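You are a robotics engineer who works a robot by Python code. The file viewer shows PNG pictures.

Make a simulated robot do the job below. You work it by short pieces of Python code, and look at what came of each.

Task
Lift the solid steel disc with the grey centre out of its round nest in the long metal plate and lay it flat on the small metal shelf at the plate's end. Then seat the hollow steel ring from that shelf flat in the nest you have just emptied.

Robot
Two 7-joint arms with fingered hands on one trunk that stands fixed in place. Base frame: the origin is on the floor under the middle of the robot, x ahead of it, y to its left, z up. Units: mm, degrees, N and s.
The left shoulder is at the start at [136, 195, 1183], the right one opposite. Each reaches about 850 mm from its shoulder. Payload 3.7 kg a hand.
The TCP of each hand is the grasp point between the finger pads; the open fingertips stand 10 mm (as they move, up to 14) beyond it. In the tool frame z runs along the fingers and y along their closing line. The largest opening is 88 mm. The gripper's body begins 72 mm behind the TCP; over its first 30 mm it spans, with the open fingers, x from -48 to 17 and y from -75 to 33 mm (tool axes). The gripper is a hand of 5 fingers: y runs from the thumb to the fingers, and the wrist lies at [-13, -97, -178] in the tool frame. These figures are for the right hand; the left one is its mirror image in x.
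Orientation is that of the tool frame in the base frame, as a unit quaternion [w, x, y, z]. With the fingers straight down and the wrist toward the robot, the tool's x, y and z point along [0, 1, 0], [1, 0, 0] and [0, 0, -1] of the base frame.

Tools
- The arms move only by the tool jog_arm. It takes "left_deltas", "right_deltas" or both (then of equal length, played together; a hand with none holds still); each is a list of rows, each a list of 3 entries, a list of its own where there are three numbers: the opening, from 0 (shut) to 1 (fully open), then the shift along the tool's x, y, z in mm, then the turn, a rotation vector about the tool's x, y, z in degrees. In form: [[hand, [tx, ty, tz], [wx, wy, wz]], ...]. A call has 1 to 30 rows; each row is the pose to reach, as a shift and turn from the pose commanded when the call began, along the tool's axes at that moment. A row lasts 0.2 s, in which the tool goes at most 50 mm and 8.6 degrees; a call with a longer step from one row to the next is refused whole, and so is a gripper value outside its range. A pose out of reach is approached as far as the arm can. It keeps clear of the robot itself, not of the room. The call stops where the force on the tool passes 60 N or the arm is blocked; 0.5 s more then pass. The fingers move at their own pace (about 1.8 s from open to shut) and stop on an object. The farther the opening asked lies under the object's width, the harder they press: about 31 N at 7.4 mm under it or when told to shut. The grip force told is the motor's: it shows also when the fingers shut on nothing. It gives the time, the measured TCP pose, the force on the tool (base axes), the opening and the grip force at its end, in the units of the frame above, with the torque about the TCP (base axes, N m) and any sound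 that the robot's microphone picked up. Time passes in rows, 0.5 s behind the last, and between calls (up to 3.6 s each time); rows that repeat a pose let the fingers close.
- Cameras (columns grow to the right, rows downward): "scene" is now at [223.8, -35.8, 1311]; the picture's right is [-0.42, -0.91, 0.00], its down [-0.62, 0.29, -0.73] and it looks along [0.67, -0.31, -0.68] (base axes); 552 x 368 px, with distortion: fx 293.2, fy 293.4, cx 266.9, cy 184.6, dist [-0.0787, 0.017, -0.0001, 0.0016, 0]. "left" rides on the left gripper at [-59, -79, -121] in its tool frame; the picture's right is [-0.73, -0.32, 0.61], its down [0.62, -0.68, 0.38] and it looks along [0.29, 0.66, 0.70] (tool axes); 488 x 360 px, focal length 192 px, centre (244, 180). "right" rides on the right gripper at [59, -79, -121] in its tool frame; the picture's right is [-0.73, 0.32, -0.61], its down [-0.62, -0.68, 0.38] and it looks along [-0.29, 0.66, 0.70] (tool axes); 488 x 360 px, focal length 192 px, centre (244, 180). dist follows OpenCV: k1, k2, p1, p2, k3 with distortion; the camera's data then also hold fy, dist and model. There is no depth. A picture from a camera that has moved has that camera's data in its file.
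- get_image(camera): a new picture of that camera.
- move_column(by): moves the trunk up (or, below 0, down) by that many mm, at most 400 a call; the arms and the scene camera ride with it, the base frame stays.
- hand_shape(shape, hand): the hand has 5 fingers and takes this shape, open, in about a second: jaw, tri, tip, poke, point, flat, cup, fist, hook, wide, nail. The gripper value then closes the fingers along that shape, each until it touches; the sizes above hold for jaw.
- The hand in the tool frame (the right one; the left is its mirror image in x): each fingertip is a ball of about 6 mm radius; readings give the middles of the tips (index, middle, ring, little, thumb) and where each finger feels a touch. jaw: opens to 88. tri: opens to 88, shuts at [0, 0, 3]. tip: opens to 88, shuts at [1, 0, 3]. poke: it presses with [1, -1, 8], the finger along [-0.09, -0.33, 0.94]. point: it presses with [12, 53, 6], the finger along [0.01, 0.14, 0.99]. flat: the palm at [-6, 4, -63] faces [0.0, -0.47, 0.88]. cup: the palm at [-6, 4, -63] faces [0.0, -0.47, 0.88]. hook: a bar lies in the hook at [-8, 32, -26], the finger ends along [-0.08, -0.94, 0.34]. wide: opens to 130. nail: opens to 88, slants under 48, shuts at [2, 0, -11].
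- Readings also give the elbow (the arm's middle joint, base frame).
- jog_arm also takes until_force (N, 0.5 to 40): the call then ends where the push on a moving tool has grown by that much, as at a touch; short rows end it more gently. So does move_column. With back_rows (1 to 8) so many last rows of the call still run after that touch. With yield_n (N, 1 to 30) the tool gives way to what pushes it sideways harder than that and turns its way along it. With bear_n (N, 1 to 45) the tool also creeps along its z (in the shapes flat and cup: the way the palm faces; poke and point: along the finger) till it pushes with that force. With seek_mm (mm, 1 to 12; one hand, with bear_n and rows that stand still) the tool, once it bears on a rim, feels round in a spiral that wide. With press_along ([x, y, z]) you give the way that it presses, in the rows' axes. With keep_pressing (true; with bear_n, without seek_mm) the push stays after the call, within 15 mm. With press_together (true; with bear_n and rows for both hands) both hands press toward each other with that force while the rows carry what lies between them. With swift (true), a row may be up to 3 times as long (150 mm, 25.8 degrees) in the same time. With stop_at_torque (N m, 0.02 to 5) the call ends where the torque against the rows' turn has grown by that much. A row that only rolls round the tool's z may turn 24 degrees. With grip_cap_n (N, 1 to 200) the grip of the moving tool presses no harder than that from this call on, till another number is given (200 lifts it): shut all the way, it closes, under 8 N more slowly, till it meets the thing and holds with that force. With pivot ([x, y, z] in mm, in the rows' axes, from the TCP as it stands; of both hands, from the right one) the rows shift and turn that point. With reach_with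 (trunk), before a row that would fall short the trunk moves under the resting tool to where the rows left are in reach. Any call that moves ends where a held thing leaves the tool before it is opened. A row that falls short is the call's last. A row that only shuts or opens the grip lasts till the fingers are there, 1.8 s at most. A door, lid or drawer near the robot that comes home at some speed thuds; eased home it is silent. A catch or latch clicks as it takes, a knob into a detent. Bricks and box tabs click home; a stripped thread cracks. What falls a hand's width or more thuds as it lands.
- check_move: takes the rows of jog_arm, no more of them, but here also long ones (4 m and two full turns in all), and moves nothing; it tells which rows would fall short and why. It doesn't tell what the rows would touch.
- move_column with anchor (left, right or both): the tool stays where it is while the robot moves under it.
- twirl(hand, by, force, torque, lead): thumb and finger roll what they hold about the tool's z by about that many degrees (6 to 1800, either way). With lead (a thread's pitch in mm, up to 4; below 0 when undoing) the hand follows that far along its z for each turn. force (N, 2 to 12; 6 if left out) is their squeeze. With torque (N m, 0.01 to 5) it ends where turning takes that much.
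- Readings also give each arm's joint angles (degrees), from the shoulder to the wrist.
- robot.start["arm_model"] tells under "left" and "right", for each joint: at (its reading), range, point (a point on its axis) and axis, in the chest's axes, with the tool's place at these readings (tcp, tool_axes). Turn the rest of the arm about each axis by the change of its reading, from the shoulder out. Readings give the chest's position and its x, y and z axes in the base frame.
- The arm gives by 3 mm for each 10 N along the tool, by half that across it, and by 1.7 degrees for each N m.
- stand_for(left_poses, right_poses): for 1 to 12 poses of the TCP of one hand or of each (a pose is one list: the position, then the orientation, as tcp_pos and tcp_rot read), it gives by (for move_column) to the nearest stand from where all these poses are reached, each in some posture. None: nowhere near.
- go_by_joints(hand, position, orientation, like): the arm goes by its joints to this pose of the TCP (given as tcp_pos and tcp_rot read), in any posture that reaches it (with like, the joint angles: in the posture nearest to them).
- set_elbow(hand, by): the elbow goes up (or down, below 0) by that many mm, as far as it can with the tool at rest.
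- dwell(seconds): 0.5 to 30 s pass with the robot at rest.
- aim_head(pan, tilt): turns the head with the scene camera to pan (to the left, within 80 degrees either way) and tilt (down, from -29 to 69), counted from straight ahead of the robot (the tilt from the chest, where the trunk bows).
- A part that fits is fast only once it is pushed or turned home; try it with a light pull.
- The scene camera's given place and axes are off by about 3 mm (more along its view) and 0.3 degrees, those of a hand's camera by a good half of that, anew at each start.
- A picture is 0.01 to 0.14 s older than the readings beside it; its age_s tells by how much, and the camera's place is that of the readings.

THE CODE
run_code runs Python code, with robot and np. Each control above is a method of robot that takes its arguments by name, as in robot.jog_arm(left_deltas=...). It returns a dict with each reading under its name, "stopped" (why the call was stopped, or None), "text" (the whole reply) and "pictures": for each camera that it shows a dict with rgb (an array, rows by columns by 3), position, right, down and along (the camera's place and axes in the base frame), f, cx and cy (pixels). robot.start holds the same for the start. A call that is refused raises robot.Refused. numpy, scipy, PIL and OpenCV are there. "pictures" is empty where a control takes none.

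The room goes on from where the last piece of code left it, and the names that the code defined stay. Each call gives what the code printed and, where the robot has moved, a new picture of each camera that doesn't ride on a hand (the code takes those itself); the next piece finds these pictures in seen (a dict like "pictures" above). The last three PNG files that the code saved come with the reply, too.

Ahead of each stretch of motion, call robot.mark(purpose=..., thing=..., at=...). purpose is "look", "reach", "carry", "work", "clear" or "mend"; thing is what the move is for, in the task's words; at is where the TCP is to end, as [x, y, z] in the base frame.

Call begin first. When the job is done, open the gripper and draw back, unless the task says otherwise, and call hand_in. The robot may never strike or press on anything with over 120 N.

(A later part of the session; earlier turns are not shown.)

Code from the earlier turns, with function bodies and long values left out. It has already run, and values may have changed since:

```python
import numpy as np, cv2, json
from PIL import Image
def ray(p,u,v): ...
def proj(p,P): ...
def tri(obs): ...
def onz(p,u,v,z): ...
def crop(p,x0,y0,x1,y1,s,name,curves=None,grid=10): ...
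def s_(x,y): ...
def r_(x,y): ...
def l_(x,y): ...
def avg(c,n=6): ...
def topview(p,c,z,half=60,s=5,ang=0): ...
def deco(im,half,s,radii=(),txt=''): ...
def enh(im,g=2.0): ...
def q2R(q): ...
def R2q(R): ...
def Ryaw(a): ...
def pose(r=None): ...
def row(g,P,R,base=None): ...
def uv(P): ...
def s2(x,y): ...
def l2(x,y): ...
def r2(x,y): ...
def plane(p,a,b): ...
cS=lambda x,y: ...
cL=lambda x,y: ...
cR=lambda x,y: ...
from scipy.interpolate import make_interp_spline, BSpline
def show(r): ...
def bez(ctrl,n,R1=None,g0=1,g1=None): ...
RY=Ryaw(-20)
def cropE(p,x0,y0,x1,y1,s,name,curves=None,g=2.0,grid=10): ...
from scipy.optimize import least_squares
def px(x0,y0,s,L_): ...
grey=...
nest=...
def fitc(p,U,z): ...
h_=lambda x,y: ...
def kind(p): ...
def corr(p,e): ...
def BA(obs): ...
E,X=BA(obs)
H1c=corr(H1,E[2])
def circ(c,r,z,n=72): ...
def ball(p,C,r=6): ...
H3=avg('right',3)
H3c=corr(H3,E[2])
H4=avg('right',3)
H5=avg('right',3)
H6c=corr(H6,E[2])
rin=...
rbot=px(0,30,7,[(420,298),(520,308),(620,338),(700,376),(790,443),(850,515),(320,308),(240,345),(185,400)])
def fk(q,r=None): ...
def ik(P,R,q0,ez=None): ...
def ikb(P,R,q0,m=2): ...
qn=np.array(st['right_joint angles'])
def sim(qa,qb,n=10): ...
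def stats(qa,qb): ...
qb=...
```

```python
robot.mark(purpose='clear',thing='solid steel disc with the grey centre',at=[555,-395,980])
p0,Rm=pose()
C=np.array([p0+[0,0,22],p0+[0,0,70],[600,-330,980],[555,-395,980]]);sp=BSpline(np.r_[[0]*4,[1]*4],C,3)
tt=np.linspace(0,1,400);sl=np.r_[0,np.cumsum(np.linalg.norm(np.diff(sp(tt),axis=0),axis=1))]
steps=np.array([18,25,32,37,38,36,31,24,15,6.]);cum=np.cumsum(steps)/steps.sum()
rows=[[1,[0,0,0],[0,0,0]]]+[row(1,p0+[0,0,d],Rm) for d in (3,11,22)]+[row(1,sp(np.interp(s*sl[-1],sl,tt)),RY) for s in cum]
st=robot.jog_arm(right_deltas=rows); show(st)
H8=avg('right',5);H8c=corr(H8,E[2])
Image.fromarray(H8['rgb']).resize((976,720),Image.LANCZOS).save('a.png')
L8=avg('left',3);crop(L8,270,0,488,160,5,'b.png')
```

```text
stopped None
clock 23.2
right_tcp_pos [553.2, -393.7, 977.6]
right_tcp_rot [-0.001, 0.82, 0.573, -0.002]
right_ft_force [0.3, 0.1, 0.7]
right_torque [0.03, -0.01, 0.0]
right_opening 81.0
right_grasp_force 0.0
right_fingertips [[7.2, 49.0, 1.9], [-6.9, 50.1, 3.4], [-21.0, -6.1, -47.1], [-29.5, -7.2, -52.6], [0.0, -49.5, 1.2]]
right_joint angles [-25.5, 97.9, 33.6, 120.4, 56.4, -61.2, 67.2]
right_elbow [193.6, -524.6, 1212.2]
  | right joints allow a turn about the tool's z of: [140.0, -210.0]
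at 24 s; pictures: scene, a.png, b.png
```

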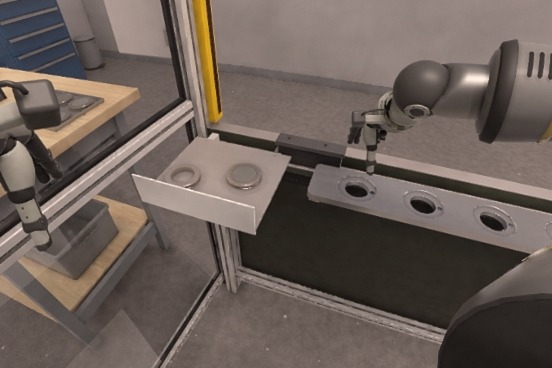

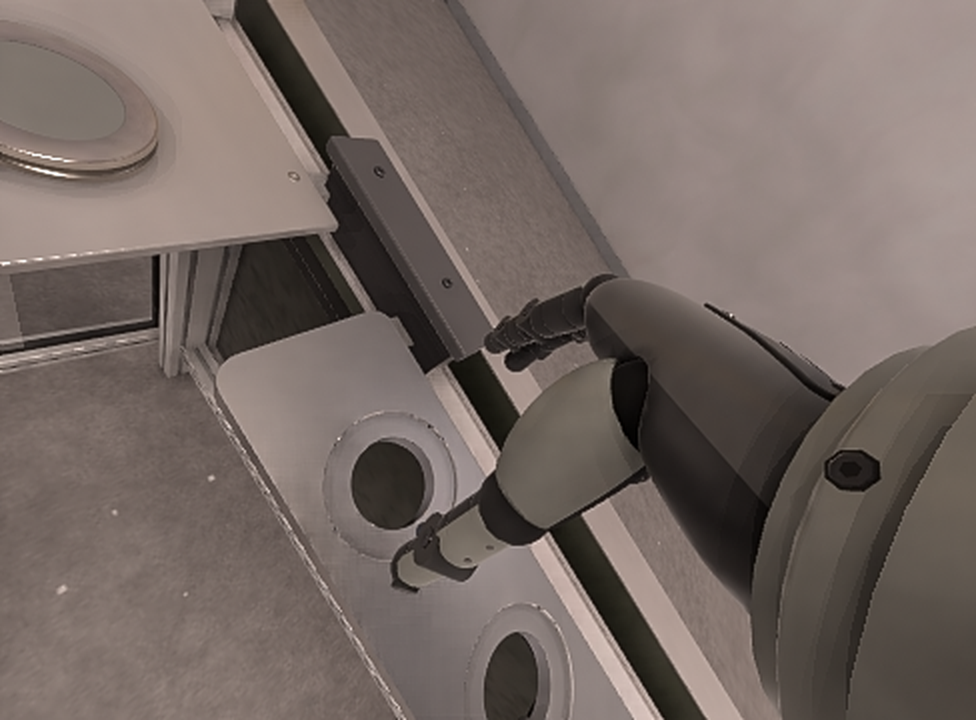

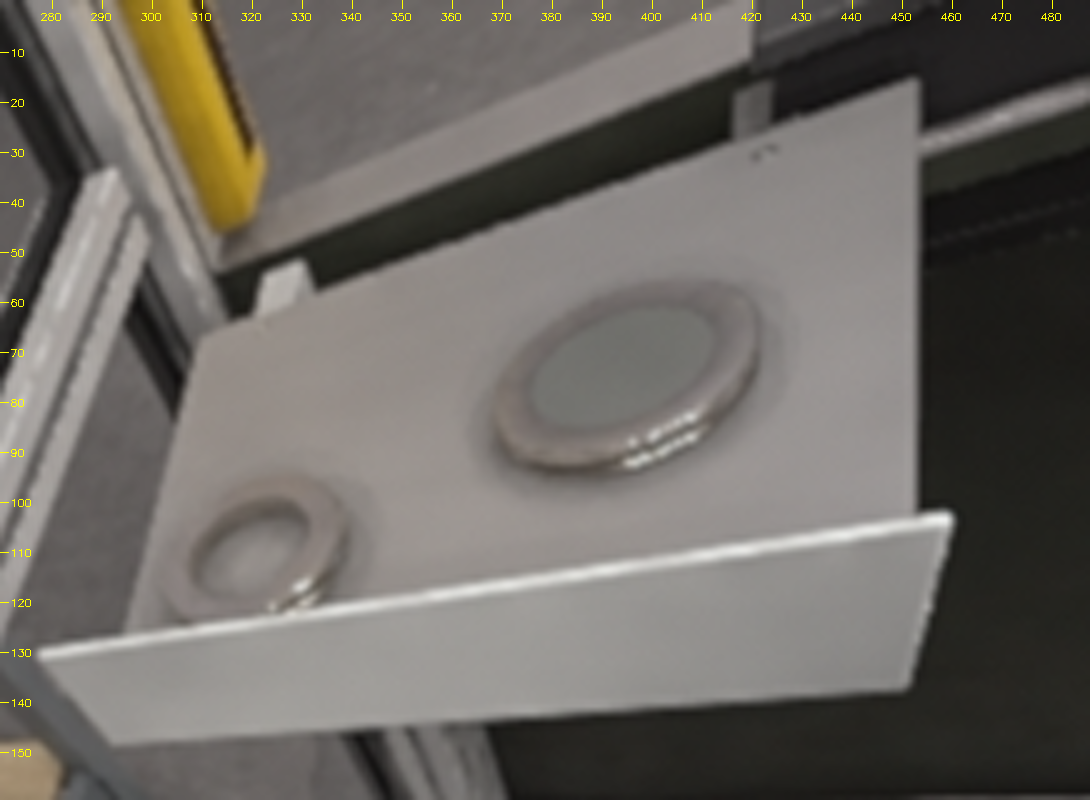

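```python
qa=np.array(st['right_joint angles']);B=np.array([595,-322,985])
qb=ik(B,RY,np.array([80,65,-70,110,50,-75,75.]),1110)[0];print(qb.round(0),stats(qa,qb))
robot.mark(purpose='reach',thing='hollow steel ring',at=[746,-69,894])
st=robot.go_by_joints(hand='right',position=B.tolist(),orientation=[float(x) for x in R2q(RY)],like=qb.tolist()); show(st)
rows=[row(1,P,RY) for P in ([680,-180,970],[746,-69,945],[746,-69,894],[746,-69,925],[555,-407,925],[555,-407,890])]
print(robot.check_move(right_deltas=rows)['text'])
```

```text
[ 69.  68. -49. 119.  47. -84.  64.] minz 959 dev 45 maxv 686 len 184
stopped None
clock 27.5
right_tcp_pos [595.5, -320.9, 985.3]
right_tcp_rot [-0.002, 0.82, 0.573, 0.001]
right_ft_force [0.5, 0.2, 0.1]
right_torque [0.03, 0.02, -0.02]
right_opening 81.0
right_grasp_force 0.0
right_fingertips [[7.2, 49.0, 1.9], [-6.9, 50.1, 3.4], [-21.0, -6.1, -47.1], [-29.5, -7.2, -52.6], [0.0, -49.5, 1.2]]
right_joint angles [68.2, 67.2, -46.7, 118.9, 47.6, -85.7, 62.9]
right_elbow [266.0, -494.8, 1102.6]
every row is in reach
right fingertips at the last pose, as now bent (base frame): [[603.0, -419.0, 888.0], [599.0, -432.0, 887.0], [542.0, -426.0, 937.0], [538.0, -434.0, 942.0], [508.0, -392.0, 889.0]]
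at 28 s; pictures: scene
```

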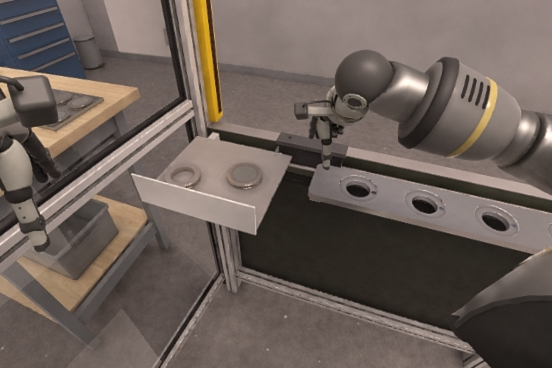

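```python
Gr=np.array([746.5,-68.6,0])+RY@np.array([0,0,0.])
st=robot.jog_arm(right_deltas=bez([[700,-170,985],[Gr[0],Gr[1],985],[Gr[0],Gr[1],925]],12,RY,1)); show(st)
H9=avg('right',5);H9c=corr(H9,E[2])
cropE(H9c,140,150,300,320,6,'a.png',[(circ(Gr,27.4,897),(0,255,0)),(circ(Gr,39.4,896.5),(255,0,0))],g=1.8)
Image.fromarray(H9['rgb']).resize((976,720),Image.LANCZOS).save('b.png')
L9=avg('left',3);crop(L9,240,0,460,160,5,'c.png')
```

```text
stopped None
clock 32.4
right_tcp_pos [745.4, -70.0, 924.4]
right_tcp_rot [0.001, 0.819, 0.574, 0.0]
right_ft_force [0.3, -0.2, 0.0]
right_torque [0.03, 0.01, -0.03]
right_opening 81.0
right_grasp_force 0.1
right_fingertips [[7.2, 49.0, 1.9], [-6.9, 50.1, 3.4], [-21.0, -6.1, -47.1], [-29.5, -7.2, -52.6], [0.0, -49.5, 1.2]]
right_joint angles [81.8, 17.0, -62.4, 77.0, 26.5, -88.4, 67.6]
right_elbow [438.7, -269.0, 1053.1]
  | right joints allow a turn about the tool's z of: [70.0, -120.0]
at 34 s; pictures: scene, a.png, b.png, c.png
```

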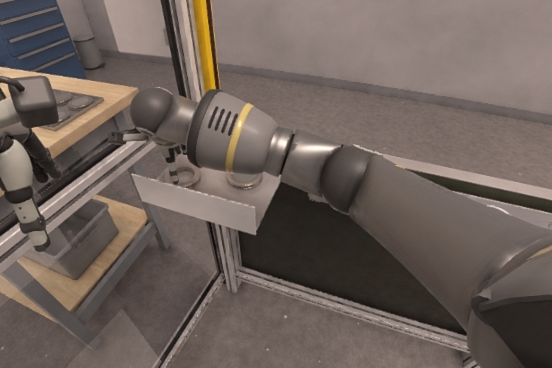

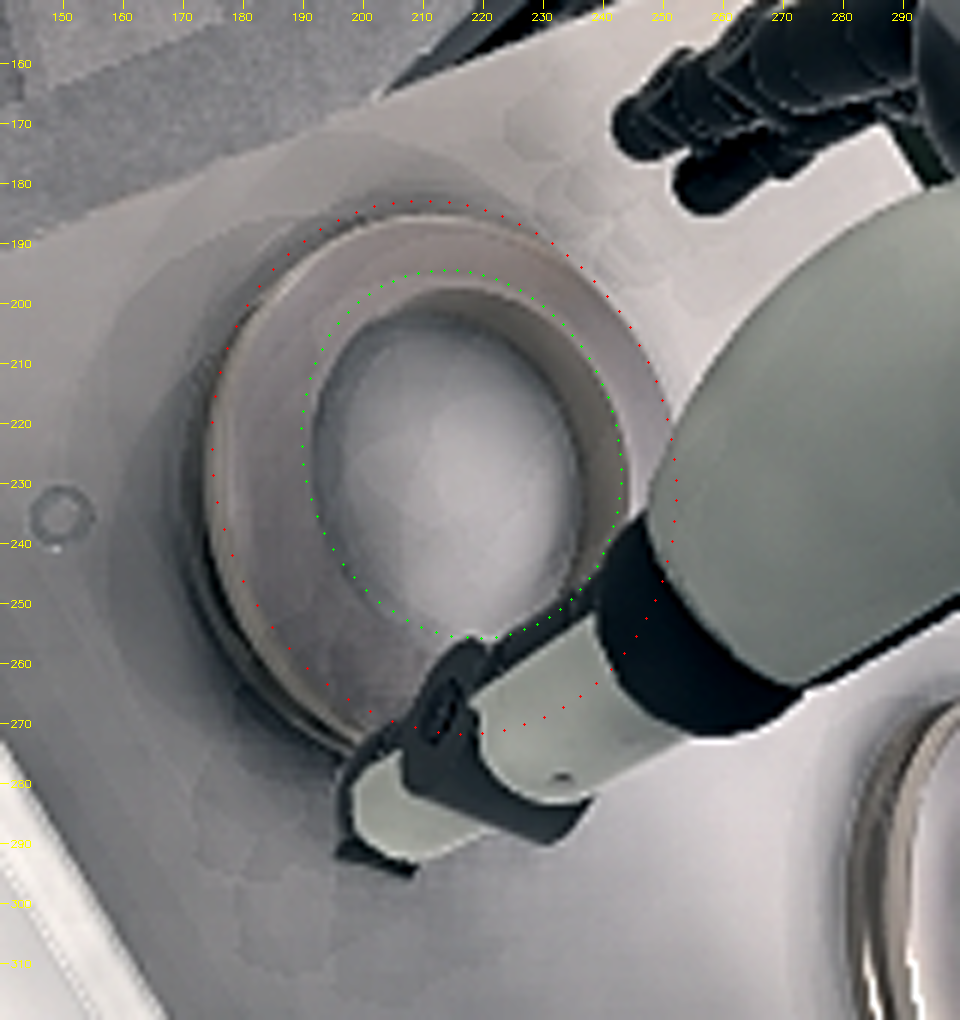

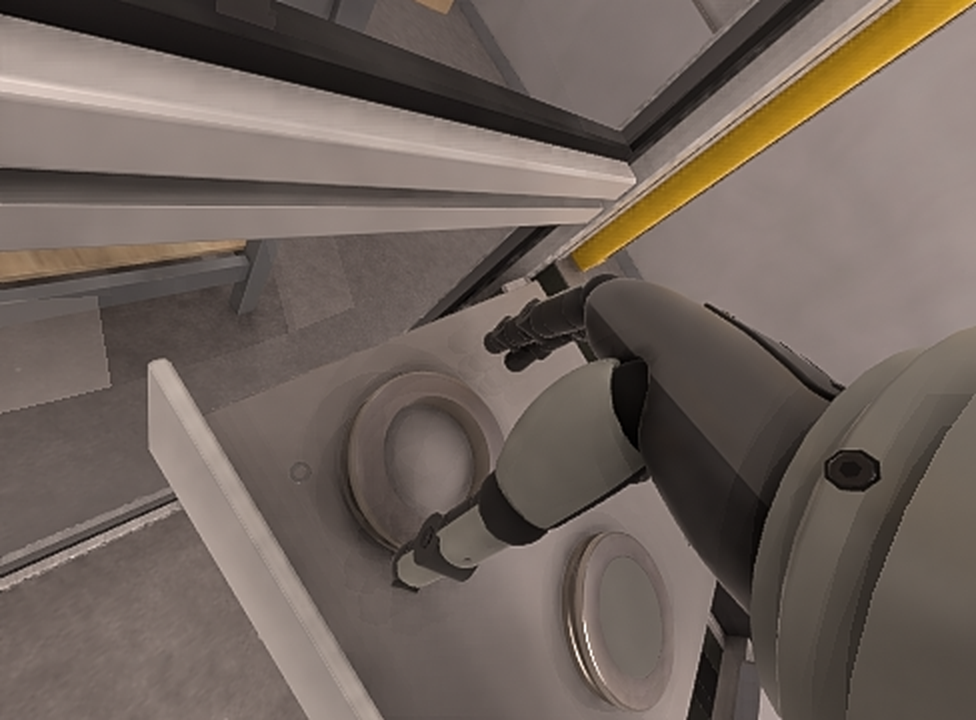

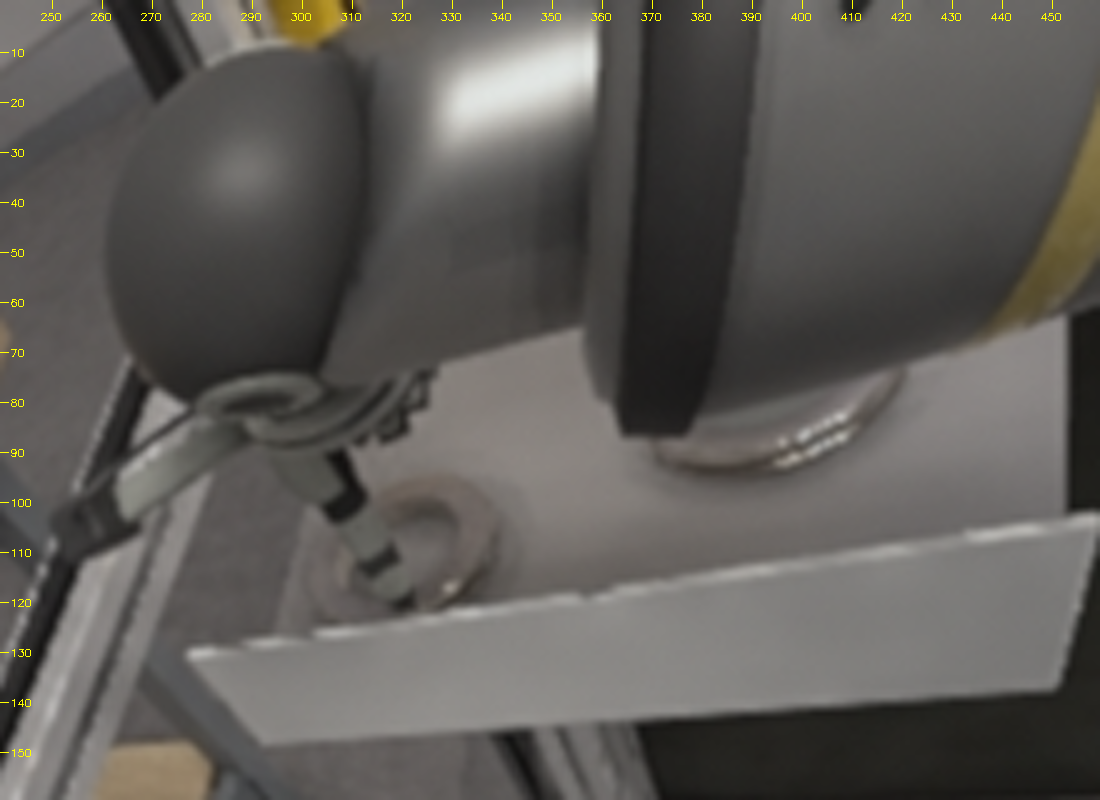

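```python
rin9=px(140,150,6,[(450,287),(500,295),(560,332),(605,395),(627,460),(626,510),(600,565),(400,297),(360,325),(325,375),(313,440),(320,510),(350,570),(400,618),(440,634)])
rbot9=px(140,150,6,[(430,310),(480,322),(530,358),(568,420),(584,490),(578,550)])
for z in (895,897,899,901): print(z,fitc(H9c,rin9,z),fitc(H6c,rin,z))
for z in (883,885,887,889): print(z,fitc(H9c,rbot9,z),fitc(H6c,rbot,z))
cropE(H8,150,195,240,290,10,'a.png',g=2.5)
```

```text
895 (array([745.73, -71.17]), np.float64(27.12), np.float64(0.45)) (array([748.23, -67.91]), np.float64(28.06), np.float64(0.13))
897 (array([744.99, -70.04]), np.float64(26.75), np.float64(0.45)) (array([746.54, -68.58]), np.float64(27.65), np.float64(0.13))
899 (array([744.26, -68.92]), np.float64(26.39), np.float64(0.44)) (array([744.85, -69.24]), np.float64(27.24), np.float64(0.13))
901 (array([743.53, -67.79]), np.float64(26.03), np.float64(0.44)) (array([743.17, -69.91]), np.float64(26.82), np.float64(0.13))
883 (array([745.12, -71.25]), np.float64(27.67), np.float64(0.15)) (array([748.1 , -68.36]), np.float64(27.0), np.float64(0.15))
885 (array([744.44, -70.2 ]), np.float64(27.33), np.float64(0.15)) (array([746.55, -68.97]), np.float64(26.64), np.float64(0.15))
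887 (array([743.77, -69.16]), np.float64(26.99), np.float64(0.14)) (array([745.  , -69.58]), np.float64(26.27), np.float64(0.15))
889 (array([743.1 , -68.12]), np.float64(26.65), np.float64(0.14)) (array([743.45, -70.18]), np.float64(25.91), np.float64(0.14))
at 34 s; pictures: a.png
```

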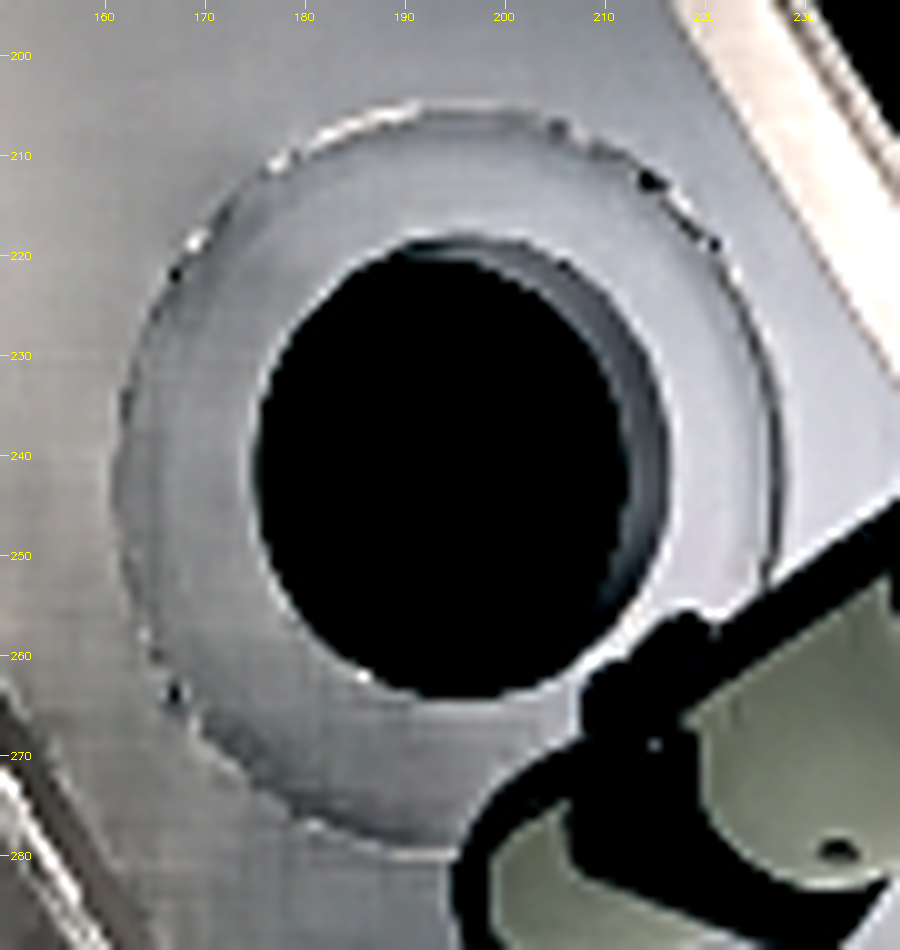

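```python
nrim8=px(150,195,10,[(460,110),(558,128),(650,180),(715,245),(765,370),(780,470),(767,580),(420,855),(313,825),(240,775),(175,693),(143,635),(115,490),(128,400),(175,273),(197,242),(275,163),(340,130)])
nhole8=px(150,195,10,[(460,235),(560,260),(630,325),(668,430),(668,500),(640,595),(560,680),(460,700),(363,677),(290,610),(255,480),(270,385),(320,302),(390,252)])
for z in (880,882,884,886): print(z,fitc(H8c,nrim8,z),fitc(H8c,nhole8,z))
rows=[row(1,[745.2,-70.2,z],RY) for z in (919,912,906,901,898,896.6)]
st=robot.jog_arm(right_deltas=rows,until_force=4); show(st)
H10=avg('right',3);H10c=corr(H10,E[2])
cropE(H10c,140,150,300,320,6,'a.png',[(circ([745,-70.1],27,897),(0,255,0)),(circ([745,-70.1],39.2,896.5),(255,0,0))],g=1.8)
```

```text
880 (array([ 554.35, -407.93]), np.float64(42.37), np.float64(0.34)) (array([ 553.41, -407.12]), np.float64(26.69), np.float64(0.26))
882 (array([ 553.85, -407.06]), np.float64(41.98), np.float64(0.34)) (array([ 552.93, -406.26]), np.float64(26.45), np.float64(0.26))
884 (array([ 553.36, -406.19]), np.float64(41.6), np.float64(0.34)) (array([ 552.44, -405.4 ]), np.float64(26.21), np.float64(0.25))
886 (array([ 552.86, -405.32]), np.float64(41.21), np.float64(0.33)) (array([ 551.95, -404.54]), np.float64(25.96), np.float64(0.25))
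stopped None
clock 37.2
right_tcp_pos [745.2, -68.4, 895.9]
right_tcp_rot [0.001, 0.819, 0.574, 0.0]
right_ft_force [0.3, 0.0, -0.1]
right_torque [-0.04, 0.0, 0.01]
right_opening 81.0
right_grasp_force 0.0
right_fingertips [[7.2, 49.0, 1.9], [-6.9, 50.1, 3.4], [-21.0, -6.1, -47.1], [-29.5, -7.2, -52.6], [0.0, -49.5, 1.2]]
right_joint angles [79.4, 16.7, -63.1, 75.3, 24.7, -85.5, 68.2]
right_elbow [433.6, -267.3, 1038.7]
  | right joints allow a turn about the tool's z of: [60.0, -110.0]
at 37 s; pictures: scene, a.png
```

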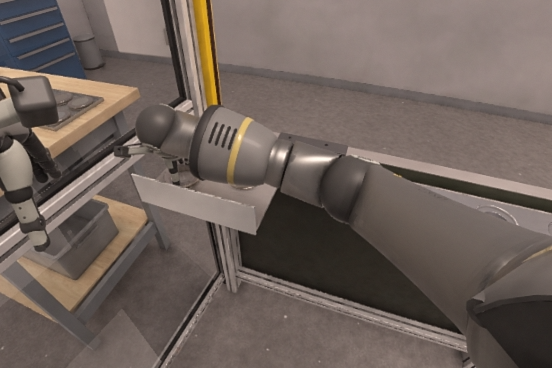

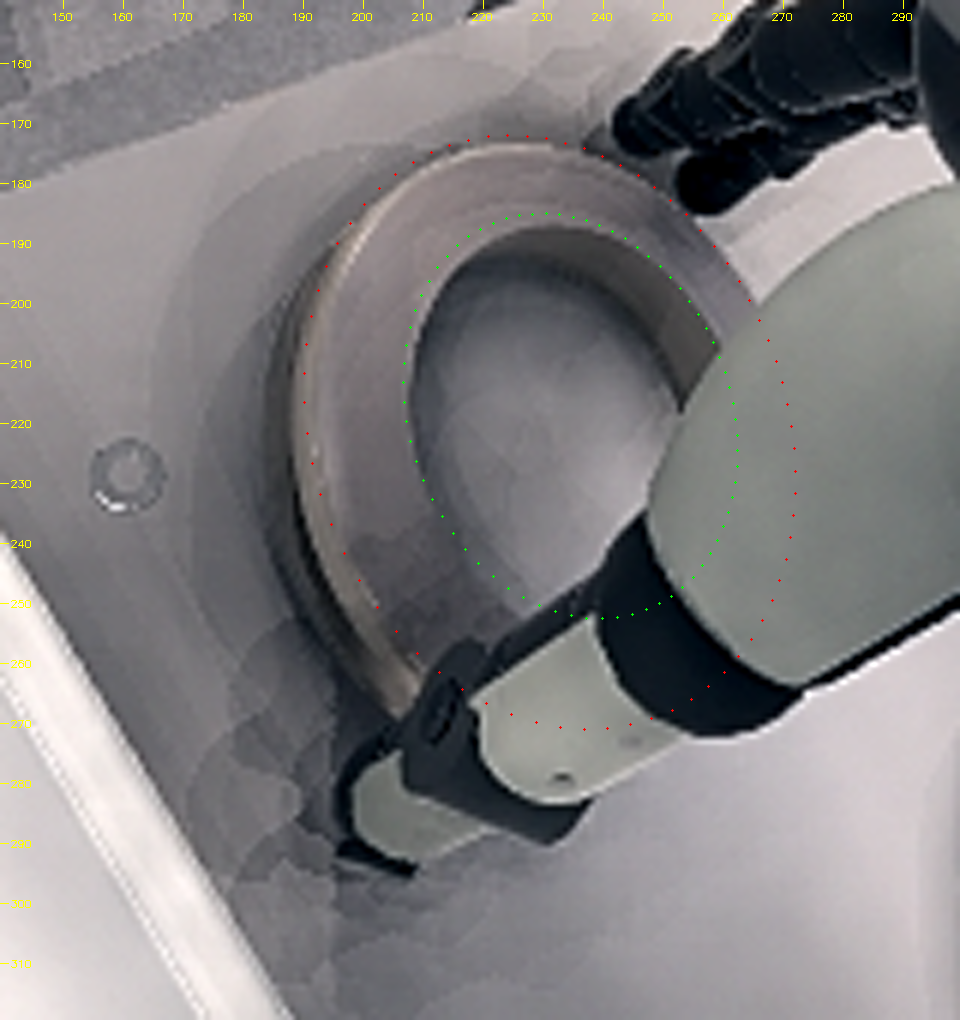

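```python
st=robot.jog_arm(right_deltas=[[.88,[0,0,-.4],[0,0,0]],[.75,[0,0,-.4],[0,0,0]],[.75,[0,0,-.4],[0,0,0]]]); show(st)
st_g2=st
if st['right_grasp_force']>20 and st['right_opening']>68:
    robot.mark(purpose='carry',thing='hollow steel ring',at=[555,-406,894])
    st=robot.jog_arm(right_deltas=[[.75,[0,0,-d],[0,0,0]] for d in (2,7,16,27,36,40)]); show(st)
H11=avg('right',4);H11c=corr(H11,E[2])
cropE(H11,170,160,280,290,8,'a.png',g=1.8)
cropE(H5,170,160,280,290,8,'b.png',g=1.8)
```

```text
stopped None
clock 40.7
right_tcp_pos [745.1, -68.4, 895.9]
right_tcp_rot [0.003, 0.819, 0.574, 0.001]
right_ft_force [-1.6, -0.5, -1.3]
right_torque [-0.04, -0.03, -0.01]
right_opening 72.3
right_grasp_force 25.7
right_fingertips [[7.6, 41.6, 2.7], [-8.6, 41.2, 3.7], [-21.5, -5.7, -49.8], [-29.8, -7.0, -55.0], [-0.5, -42.5, 3.4]]
right_joint angles [79.4, 16.7, -63.1, 75.4, 24.6, -85.5, 68.3]
right_elbow [433.6, -267.3, 1038.7]
  | right_mean force: [0.1, -0.09, -0.06]
  | right_touch: [[8.3, 37.6, 2.8], [-6.8, 38.7, 2.4], -, -, [-0.3, -39.3, -0.1]]
  | right joints allow a turn about the tool's z of: [60.0, -110.0]
stopped None
clock 42.3
right_tcp_pos [745.5, -69.3, 937.5]
right_tcp_rot [0.002, 0.819, 0.574, -0.001]
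right_ft_force [1.1, -0.5, -1.9]
right_torque [0.01, -0.01, -0.01]
right_opening 72.4
right_grasp_force 26.2
right_fingertips [[7.2, 40.9, 2.6], [-8.6, 41.2, 3.7], [-21.0, -3.9, -53.8], [-31.1, -4.3, -58.9], [1.0, -41.8, 2.5]]
right_joint angles [82.8, 17.2, -62.2, 77.5, 27.4, -89.5, 67.4]
right_elbow [439.4, -266.2, 1060.0]
  | right_touch: [[6.9, 38.3, 2.7], [-6.3, 39.6, 2.7], -, -, [1.4, -38.6, 0.7]]
  | right joints allow a turn about the tool's z of: [70.0, -120.0]
at 42 s; pictures: scene, a.png, b.png
```

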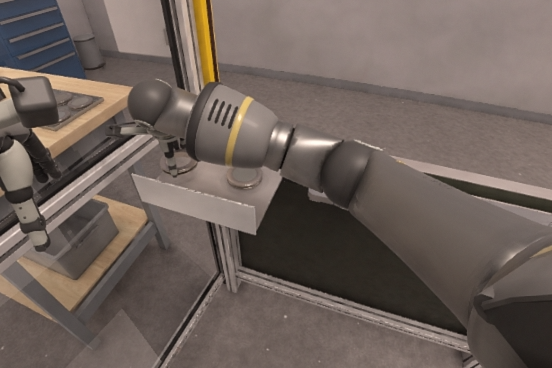

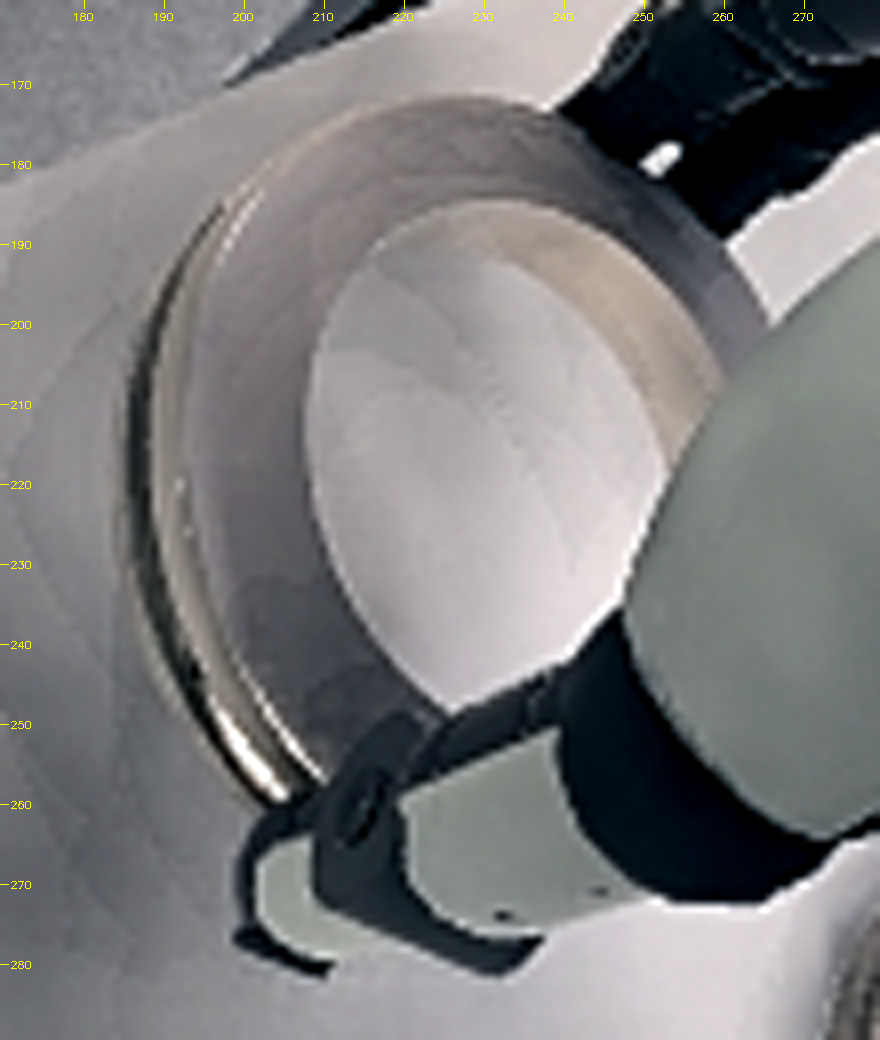

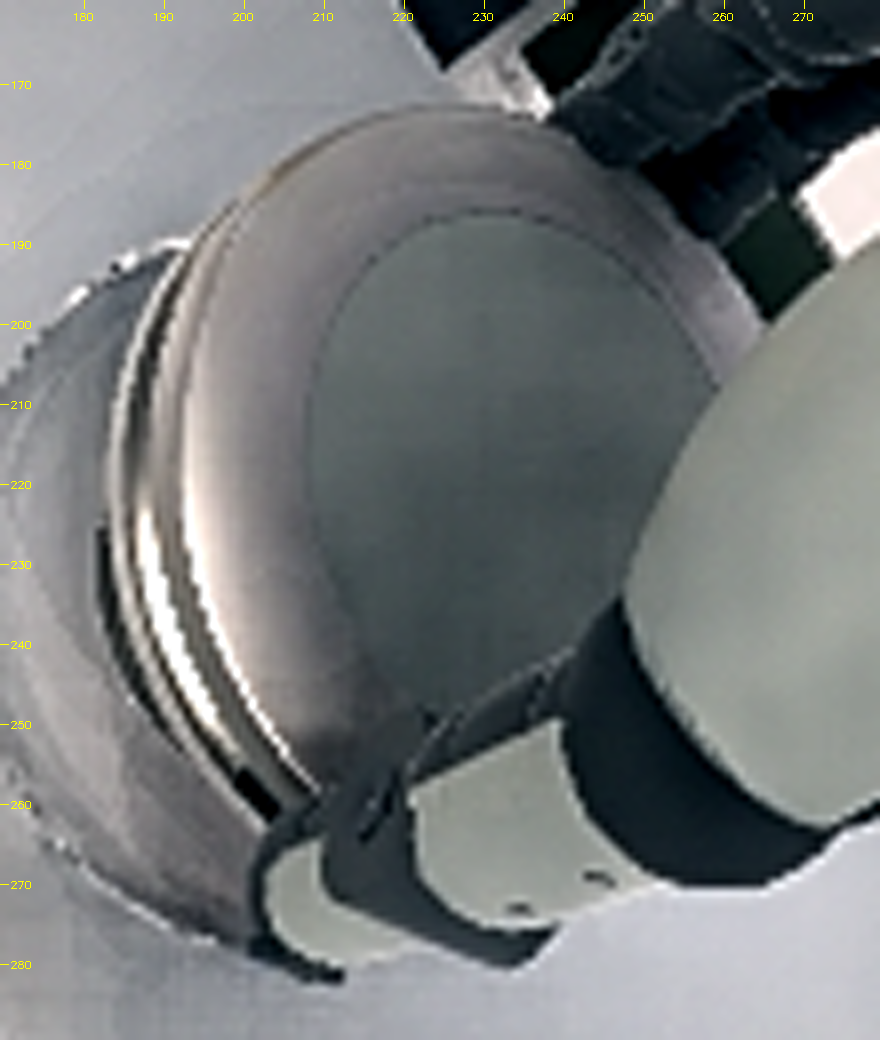

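```python
rows=bez([[690,-170,950],[575,-370,960],[555.2,-406.2,945],[555.2,-406.2,906]],16,RY,.75)
print(robot.check_move(right_deltas=rows)['text'])
st=robot.jog_arm(right_deltas=rows); show(st)
H12=avg('right',5);H12c=corr(H12,E[2])
cropE(H12,160,160,280,290,8,'a.png',g=1.8)
S12=avg('scene',4);crop(S12,300,120,420,220,7,'b.png')
```

```text
every row is in reach
right fingertips at the last pose, as now bent (base frame): [[596.0, -414.0, 901.0], [592.0, -429.0, 901.0], [544.0, -425.0, 959.0], [540.0, -434.0, 963.0], [516.0, -391.0, 901.0]]
stopped None
clock 45.9
right_tcp_pos [554.0, -407.2, 904.7]
right_tcp_rot [-0.002, 0.819, 0.574, -0.001]
right_ft_force [0.6, -0.2, -2.8]
right_torque [-0.01, -0.01, 0.01]
right_opening 72.2
right_grasp_force 24.9
right_fingertips [[7.2, 40.9, 2.6], [-8.6, 41.2, 3.7], [-20.9, -3.3, -55.4], [-31.4, -3.7, -60.1], [2.2, -42.7, 2.2]]
right_joint angles [51.8, 83.2, -48.6, 116.9, 45.5, -60.3, 63.9]
right_elbow [189.0, -524.6, 1141.0]
  | right_touch: [[6.2, 37.8, 2.9], [-7.1, 38.9, 2.9], -, -, [2.0, -38.9, -0.4]]
  | right joints allow a turn about the tool's z of: [120.0, -210.0]
at 46 s; pictures: scene, a.png, b.png
```

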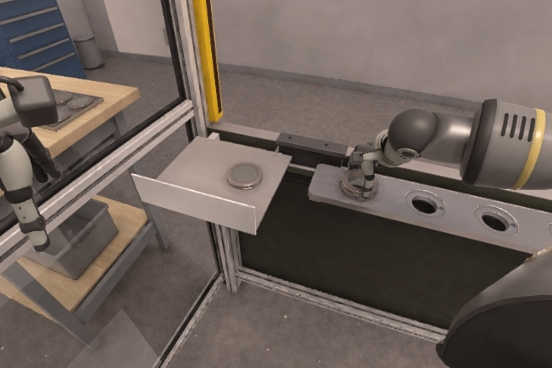

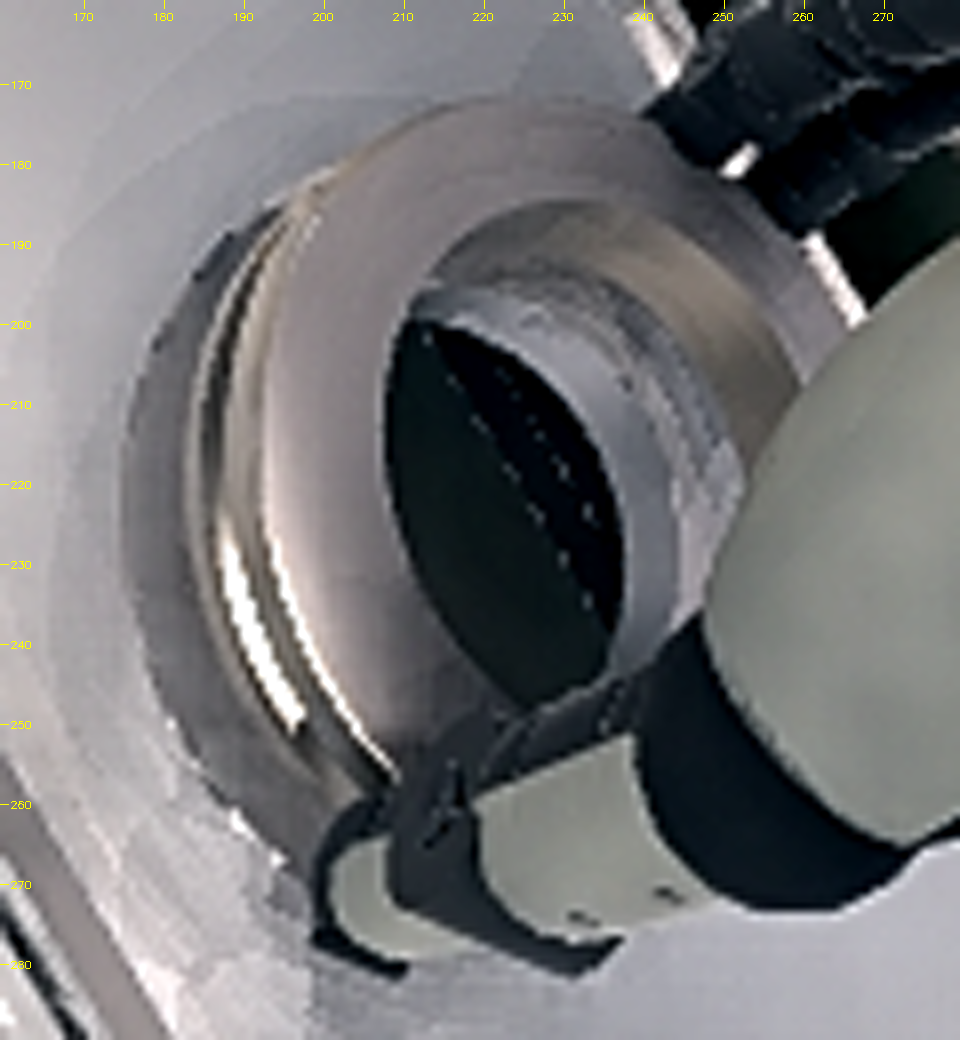

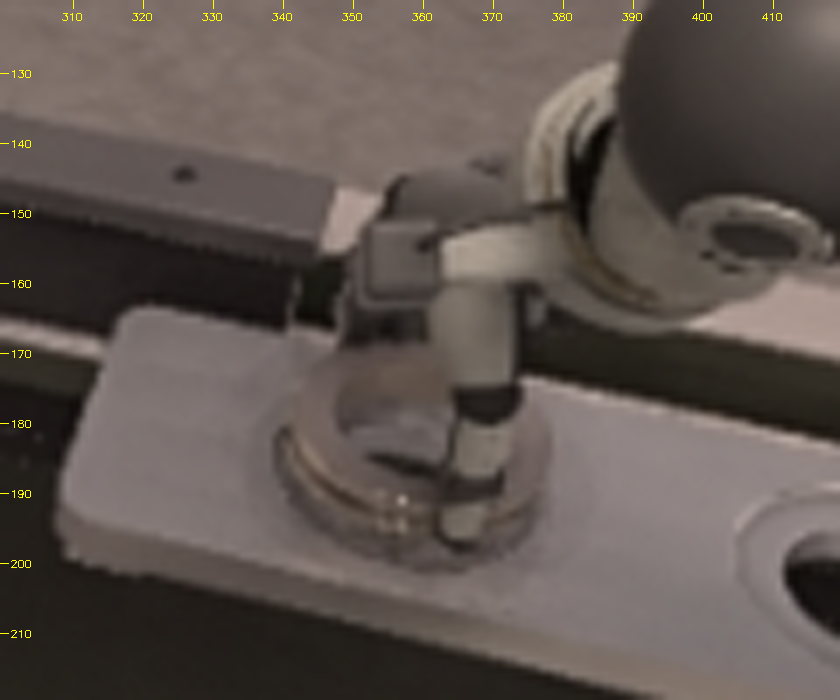

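```python
rin12=px(160,160,8,[(570,198),(640,210),(710,256),(765,320),(795,380),(500,212),(450,250),(408,312),(386,390),(385,480),(402,565),(440,645),(490,703)])
rim12=px(160,160,8,[(232,232),(190,280),(152,350),(128,430),(121,510),(130,595),(150,670),(168,725),(237,820),(277,858)])
hole12=px(160,160,8,[(460,305),(530,325),(580,355),(630,405),(665,470),(680,550),(675,620)])
def fitr(p,U,z,r):
    P=np.array([onz(p,u,v,z)[:2] for u,v in U]);s=least_squares(lambda c:np.linalg.norm(P-c,axis=1)-r,[555,-407]);return s.x.round(2),s.fun.std().round(2)
for z in (904,905,906,907): print('ring',z,fitc(H12c,rin12,z))
for z in (883,884,885): print('rim',z,fitc(H12c,rim12,z),fitr(H12c,rim12,z,41.7),'hole',fitr(H12c,hole12,z-2.3,26.4))
# reference: seated disc in H3/H4, same method
g3=px(140,150,6,[(540,221),(600,232),(660,272),(715,342),(480,238),(435,280),(405,350),(402,430),(420,500),(455,565),(500,605)])
print('disc H3',fitc(H3c,g3,894),'nest H1',fitc(H1c,nest,884),'disc H1',fitc(H1c,grey,894))
cropE(H12c,160,160,280,290,8,'a.png',[(circ(fitr(H12c,rim12,884,41.7)[0],41.7,884),(0,255,255)),(circ(fitr(H12c,rim12,884,41.7)[0],26.4,881.7),(255,255,0))],g=1.8)
```

```text
ring 904 (array([ 555.63, -409.42]), np.float64(28.1), np.float64(0.54))
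ring 905 (array([ 555.18, -408.74]), np.float64(27.87), np.float64(0.53))
ring 906 (array([ 554.74, -408.06]), np.float64(27.64), np.float64(0.53))
ring 907 (array([ 554.29, -407.37]), np.float64(27.41), np.float64(0.52))
rim 883 (array([ 555.11, -408.47]), np.float64(42.61), np.float64(0.13)) (array([ 554.82, -407.49]), np.float64(0.17)) hole (array([ 552.82, -408.07]), np.float64(0.23))
rim 884 (array([ 554.74, -407.9 ]), np.float64(42.32), np.float64(0.12)) (array([ 554.54, -407.23]), np.float64(0.15)) hole (array([ 552.3 , -407.36]), np.float64(0.24))
rim 885 (array([ 554.36, -407.32]), np.float64(42.02), np.float64(0.12)) (array([ 554.25, -406.97]), np.float64(0.13)) hole (array([ 551.78, -406.65]), np.float64(0.26))
disc H3 (array([ 554.49, -408.26]), np.float64(27.79), np.float64(0.13)) nest H1 (array([ 554.97, -407.36]), np.float64(42.48), np.float64(0.32)) disc H1 (array([ 555.06, -407.38]), np.float64(27.26), np.float64(0.17))
at 46 s; pictures: a.png
```

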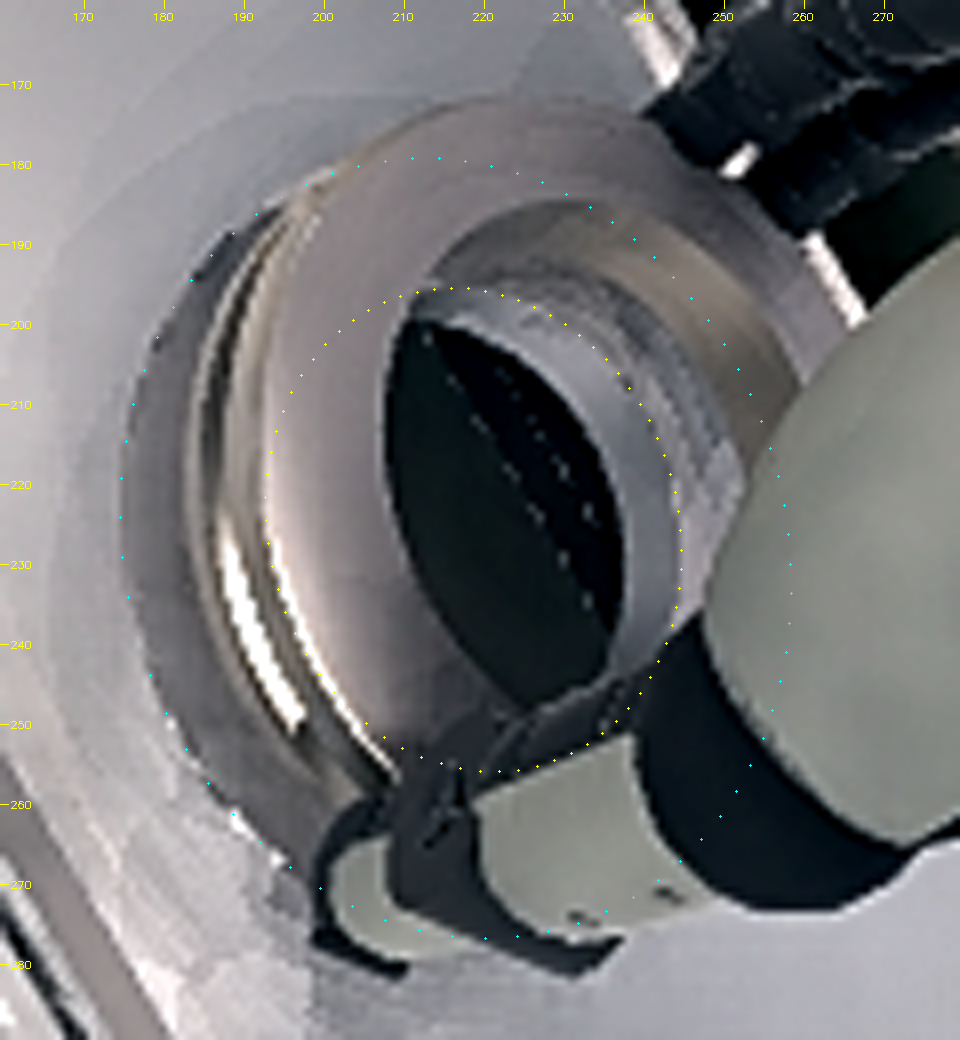

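```python
p0,Rm=pose()
rows=[row(.75,p0+[-.4,.6,-d],Rm) for d in (3,6,8,10,11.5,13,14.5,16)]
st=robot.jog_arm(right_deltas=rows,until_force=5); show(st)
H13=avg('right',5);H13c=corr(H13,E[2])
cropE(H13,160,160,280,290,8,'a.png',g=1.8)
cropE(H4,160,160,280,290,8,'b.png',g=1.8)
```

```text
stopped stopped in row 8 (right hand): the force on the tool changed by as much as was asked; the commanded pose now lies on the row's line, as far along as the tool got
clock 47.9
right_tcp_pos [555.6, -406.1, 893.8]
right_tcp_rot [0.0, 0.818, 0.575, 0.0]
right_ft_force [-1.0, 0.5, -0.8]
right_torque [-0.03, -0.04, 0.02]
right_opening 71.7
right_grasp_force 25.5
right_fingertips [[7.2, 40.9, 2.6], [-7.2, 41.9, 3.8], [-20.9, -3.3, -55.4], [-31.4, -3.7, -60.1], [0.4, -42.6, 2.7]]
right_joint angles [50.7, 82.5, -49.1, 116.3, 43.7, -59.3, 64.9]
right_elbow [191.4, -522.9, 1134.4]
  | right_touch: [[6.7, 38.2, 2.0], [-7.3, 39.2, 4.2], -, -, [0.1, -38.4, -0.1]]
  | right joints allow a turn about the tool's z of: [120.0, -210.0]
  | stopped in row 8 (right hand): the force on the tool changed by as much as was asked; the commanded pose now lies on the row's line, as far along as the tool got
at 48 s; pictures: scene, a.png, b.png
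```

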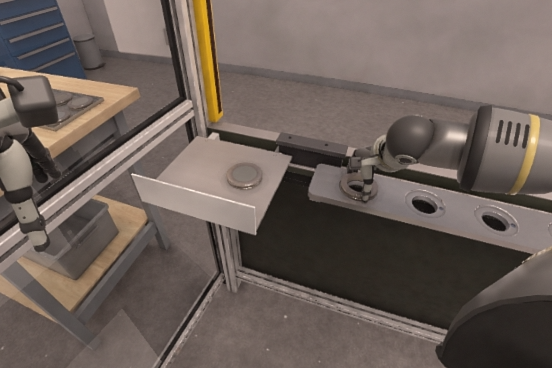

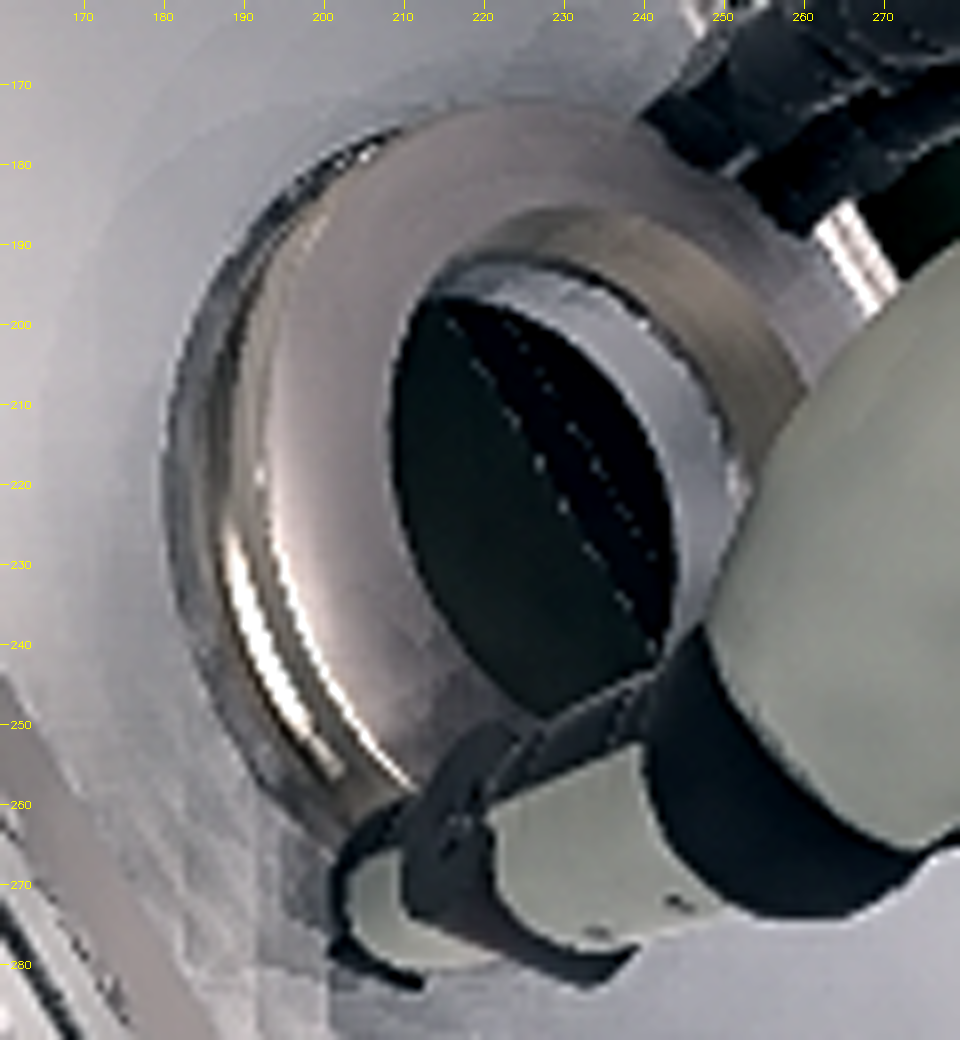

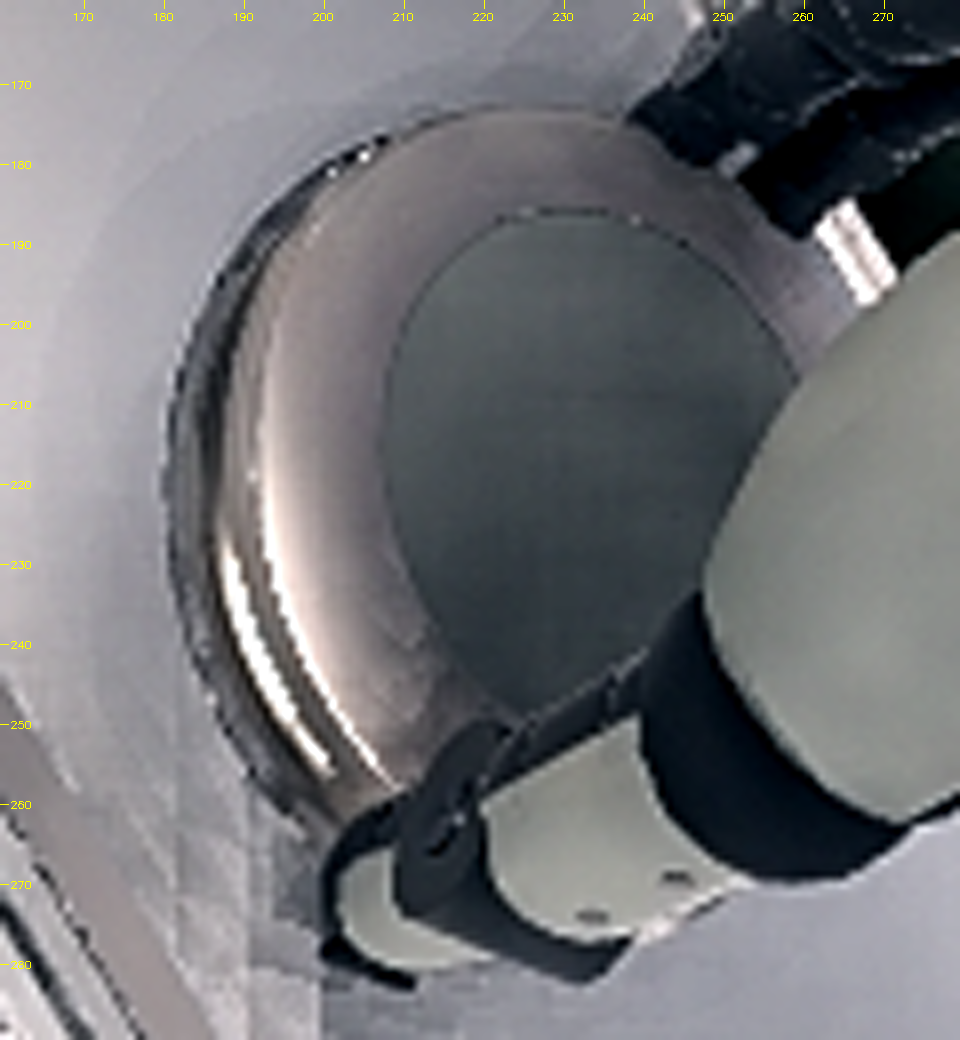

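```python
robot.mark(purpose='clear',thing='hollow steel ring',at=[530,-400,1020])
st=robot.jog_arm(right_deltas=[[1,[0,0,0],[0,0,0]],[1,[0,0,-1],[0,0,0]]]); show(st)
H14=avg('right',5);H14c=corr(H14,E[2])
cropE(H14,160,160,280,290,8,'a.png',g=1.8)
cropE(H3,160,160,280,290,8,'b.png',g=1.8)
```

```text
stopped None
clock 49.8
right_tcp_pos [555.1, -406.8, 895.9]
right_tcp_rot [-0.001, 0.818, 0.575, 0.0]
right_ft_force [-0.1, 0.8, 0.3]
right_torque [0.0, -0.01, 0.01]
right_opening 88.0
right_grasp_force 0.0
right_fingertips [[7.4, 49.4, 1.4], [-7.6, 49.9, 3.0], [-20.9, -6.2, -46.9], [-30.5, -7.2, -52.6], [-0.6, -50.9, 0.6]]
right_joint angles [50.8, 82.5, -49.0, 116.3, 44.0, -59.4, 64.7]
right_elbow [191.4, -521.6, 1137.1]
  | right joints allow a turn about the tool's z of: [120.0, -210.0]
at 50 s; pictures: scene, a.png, b.png
```

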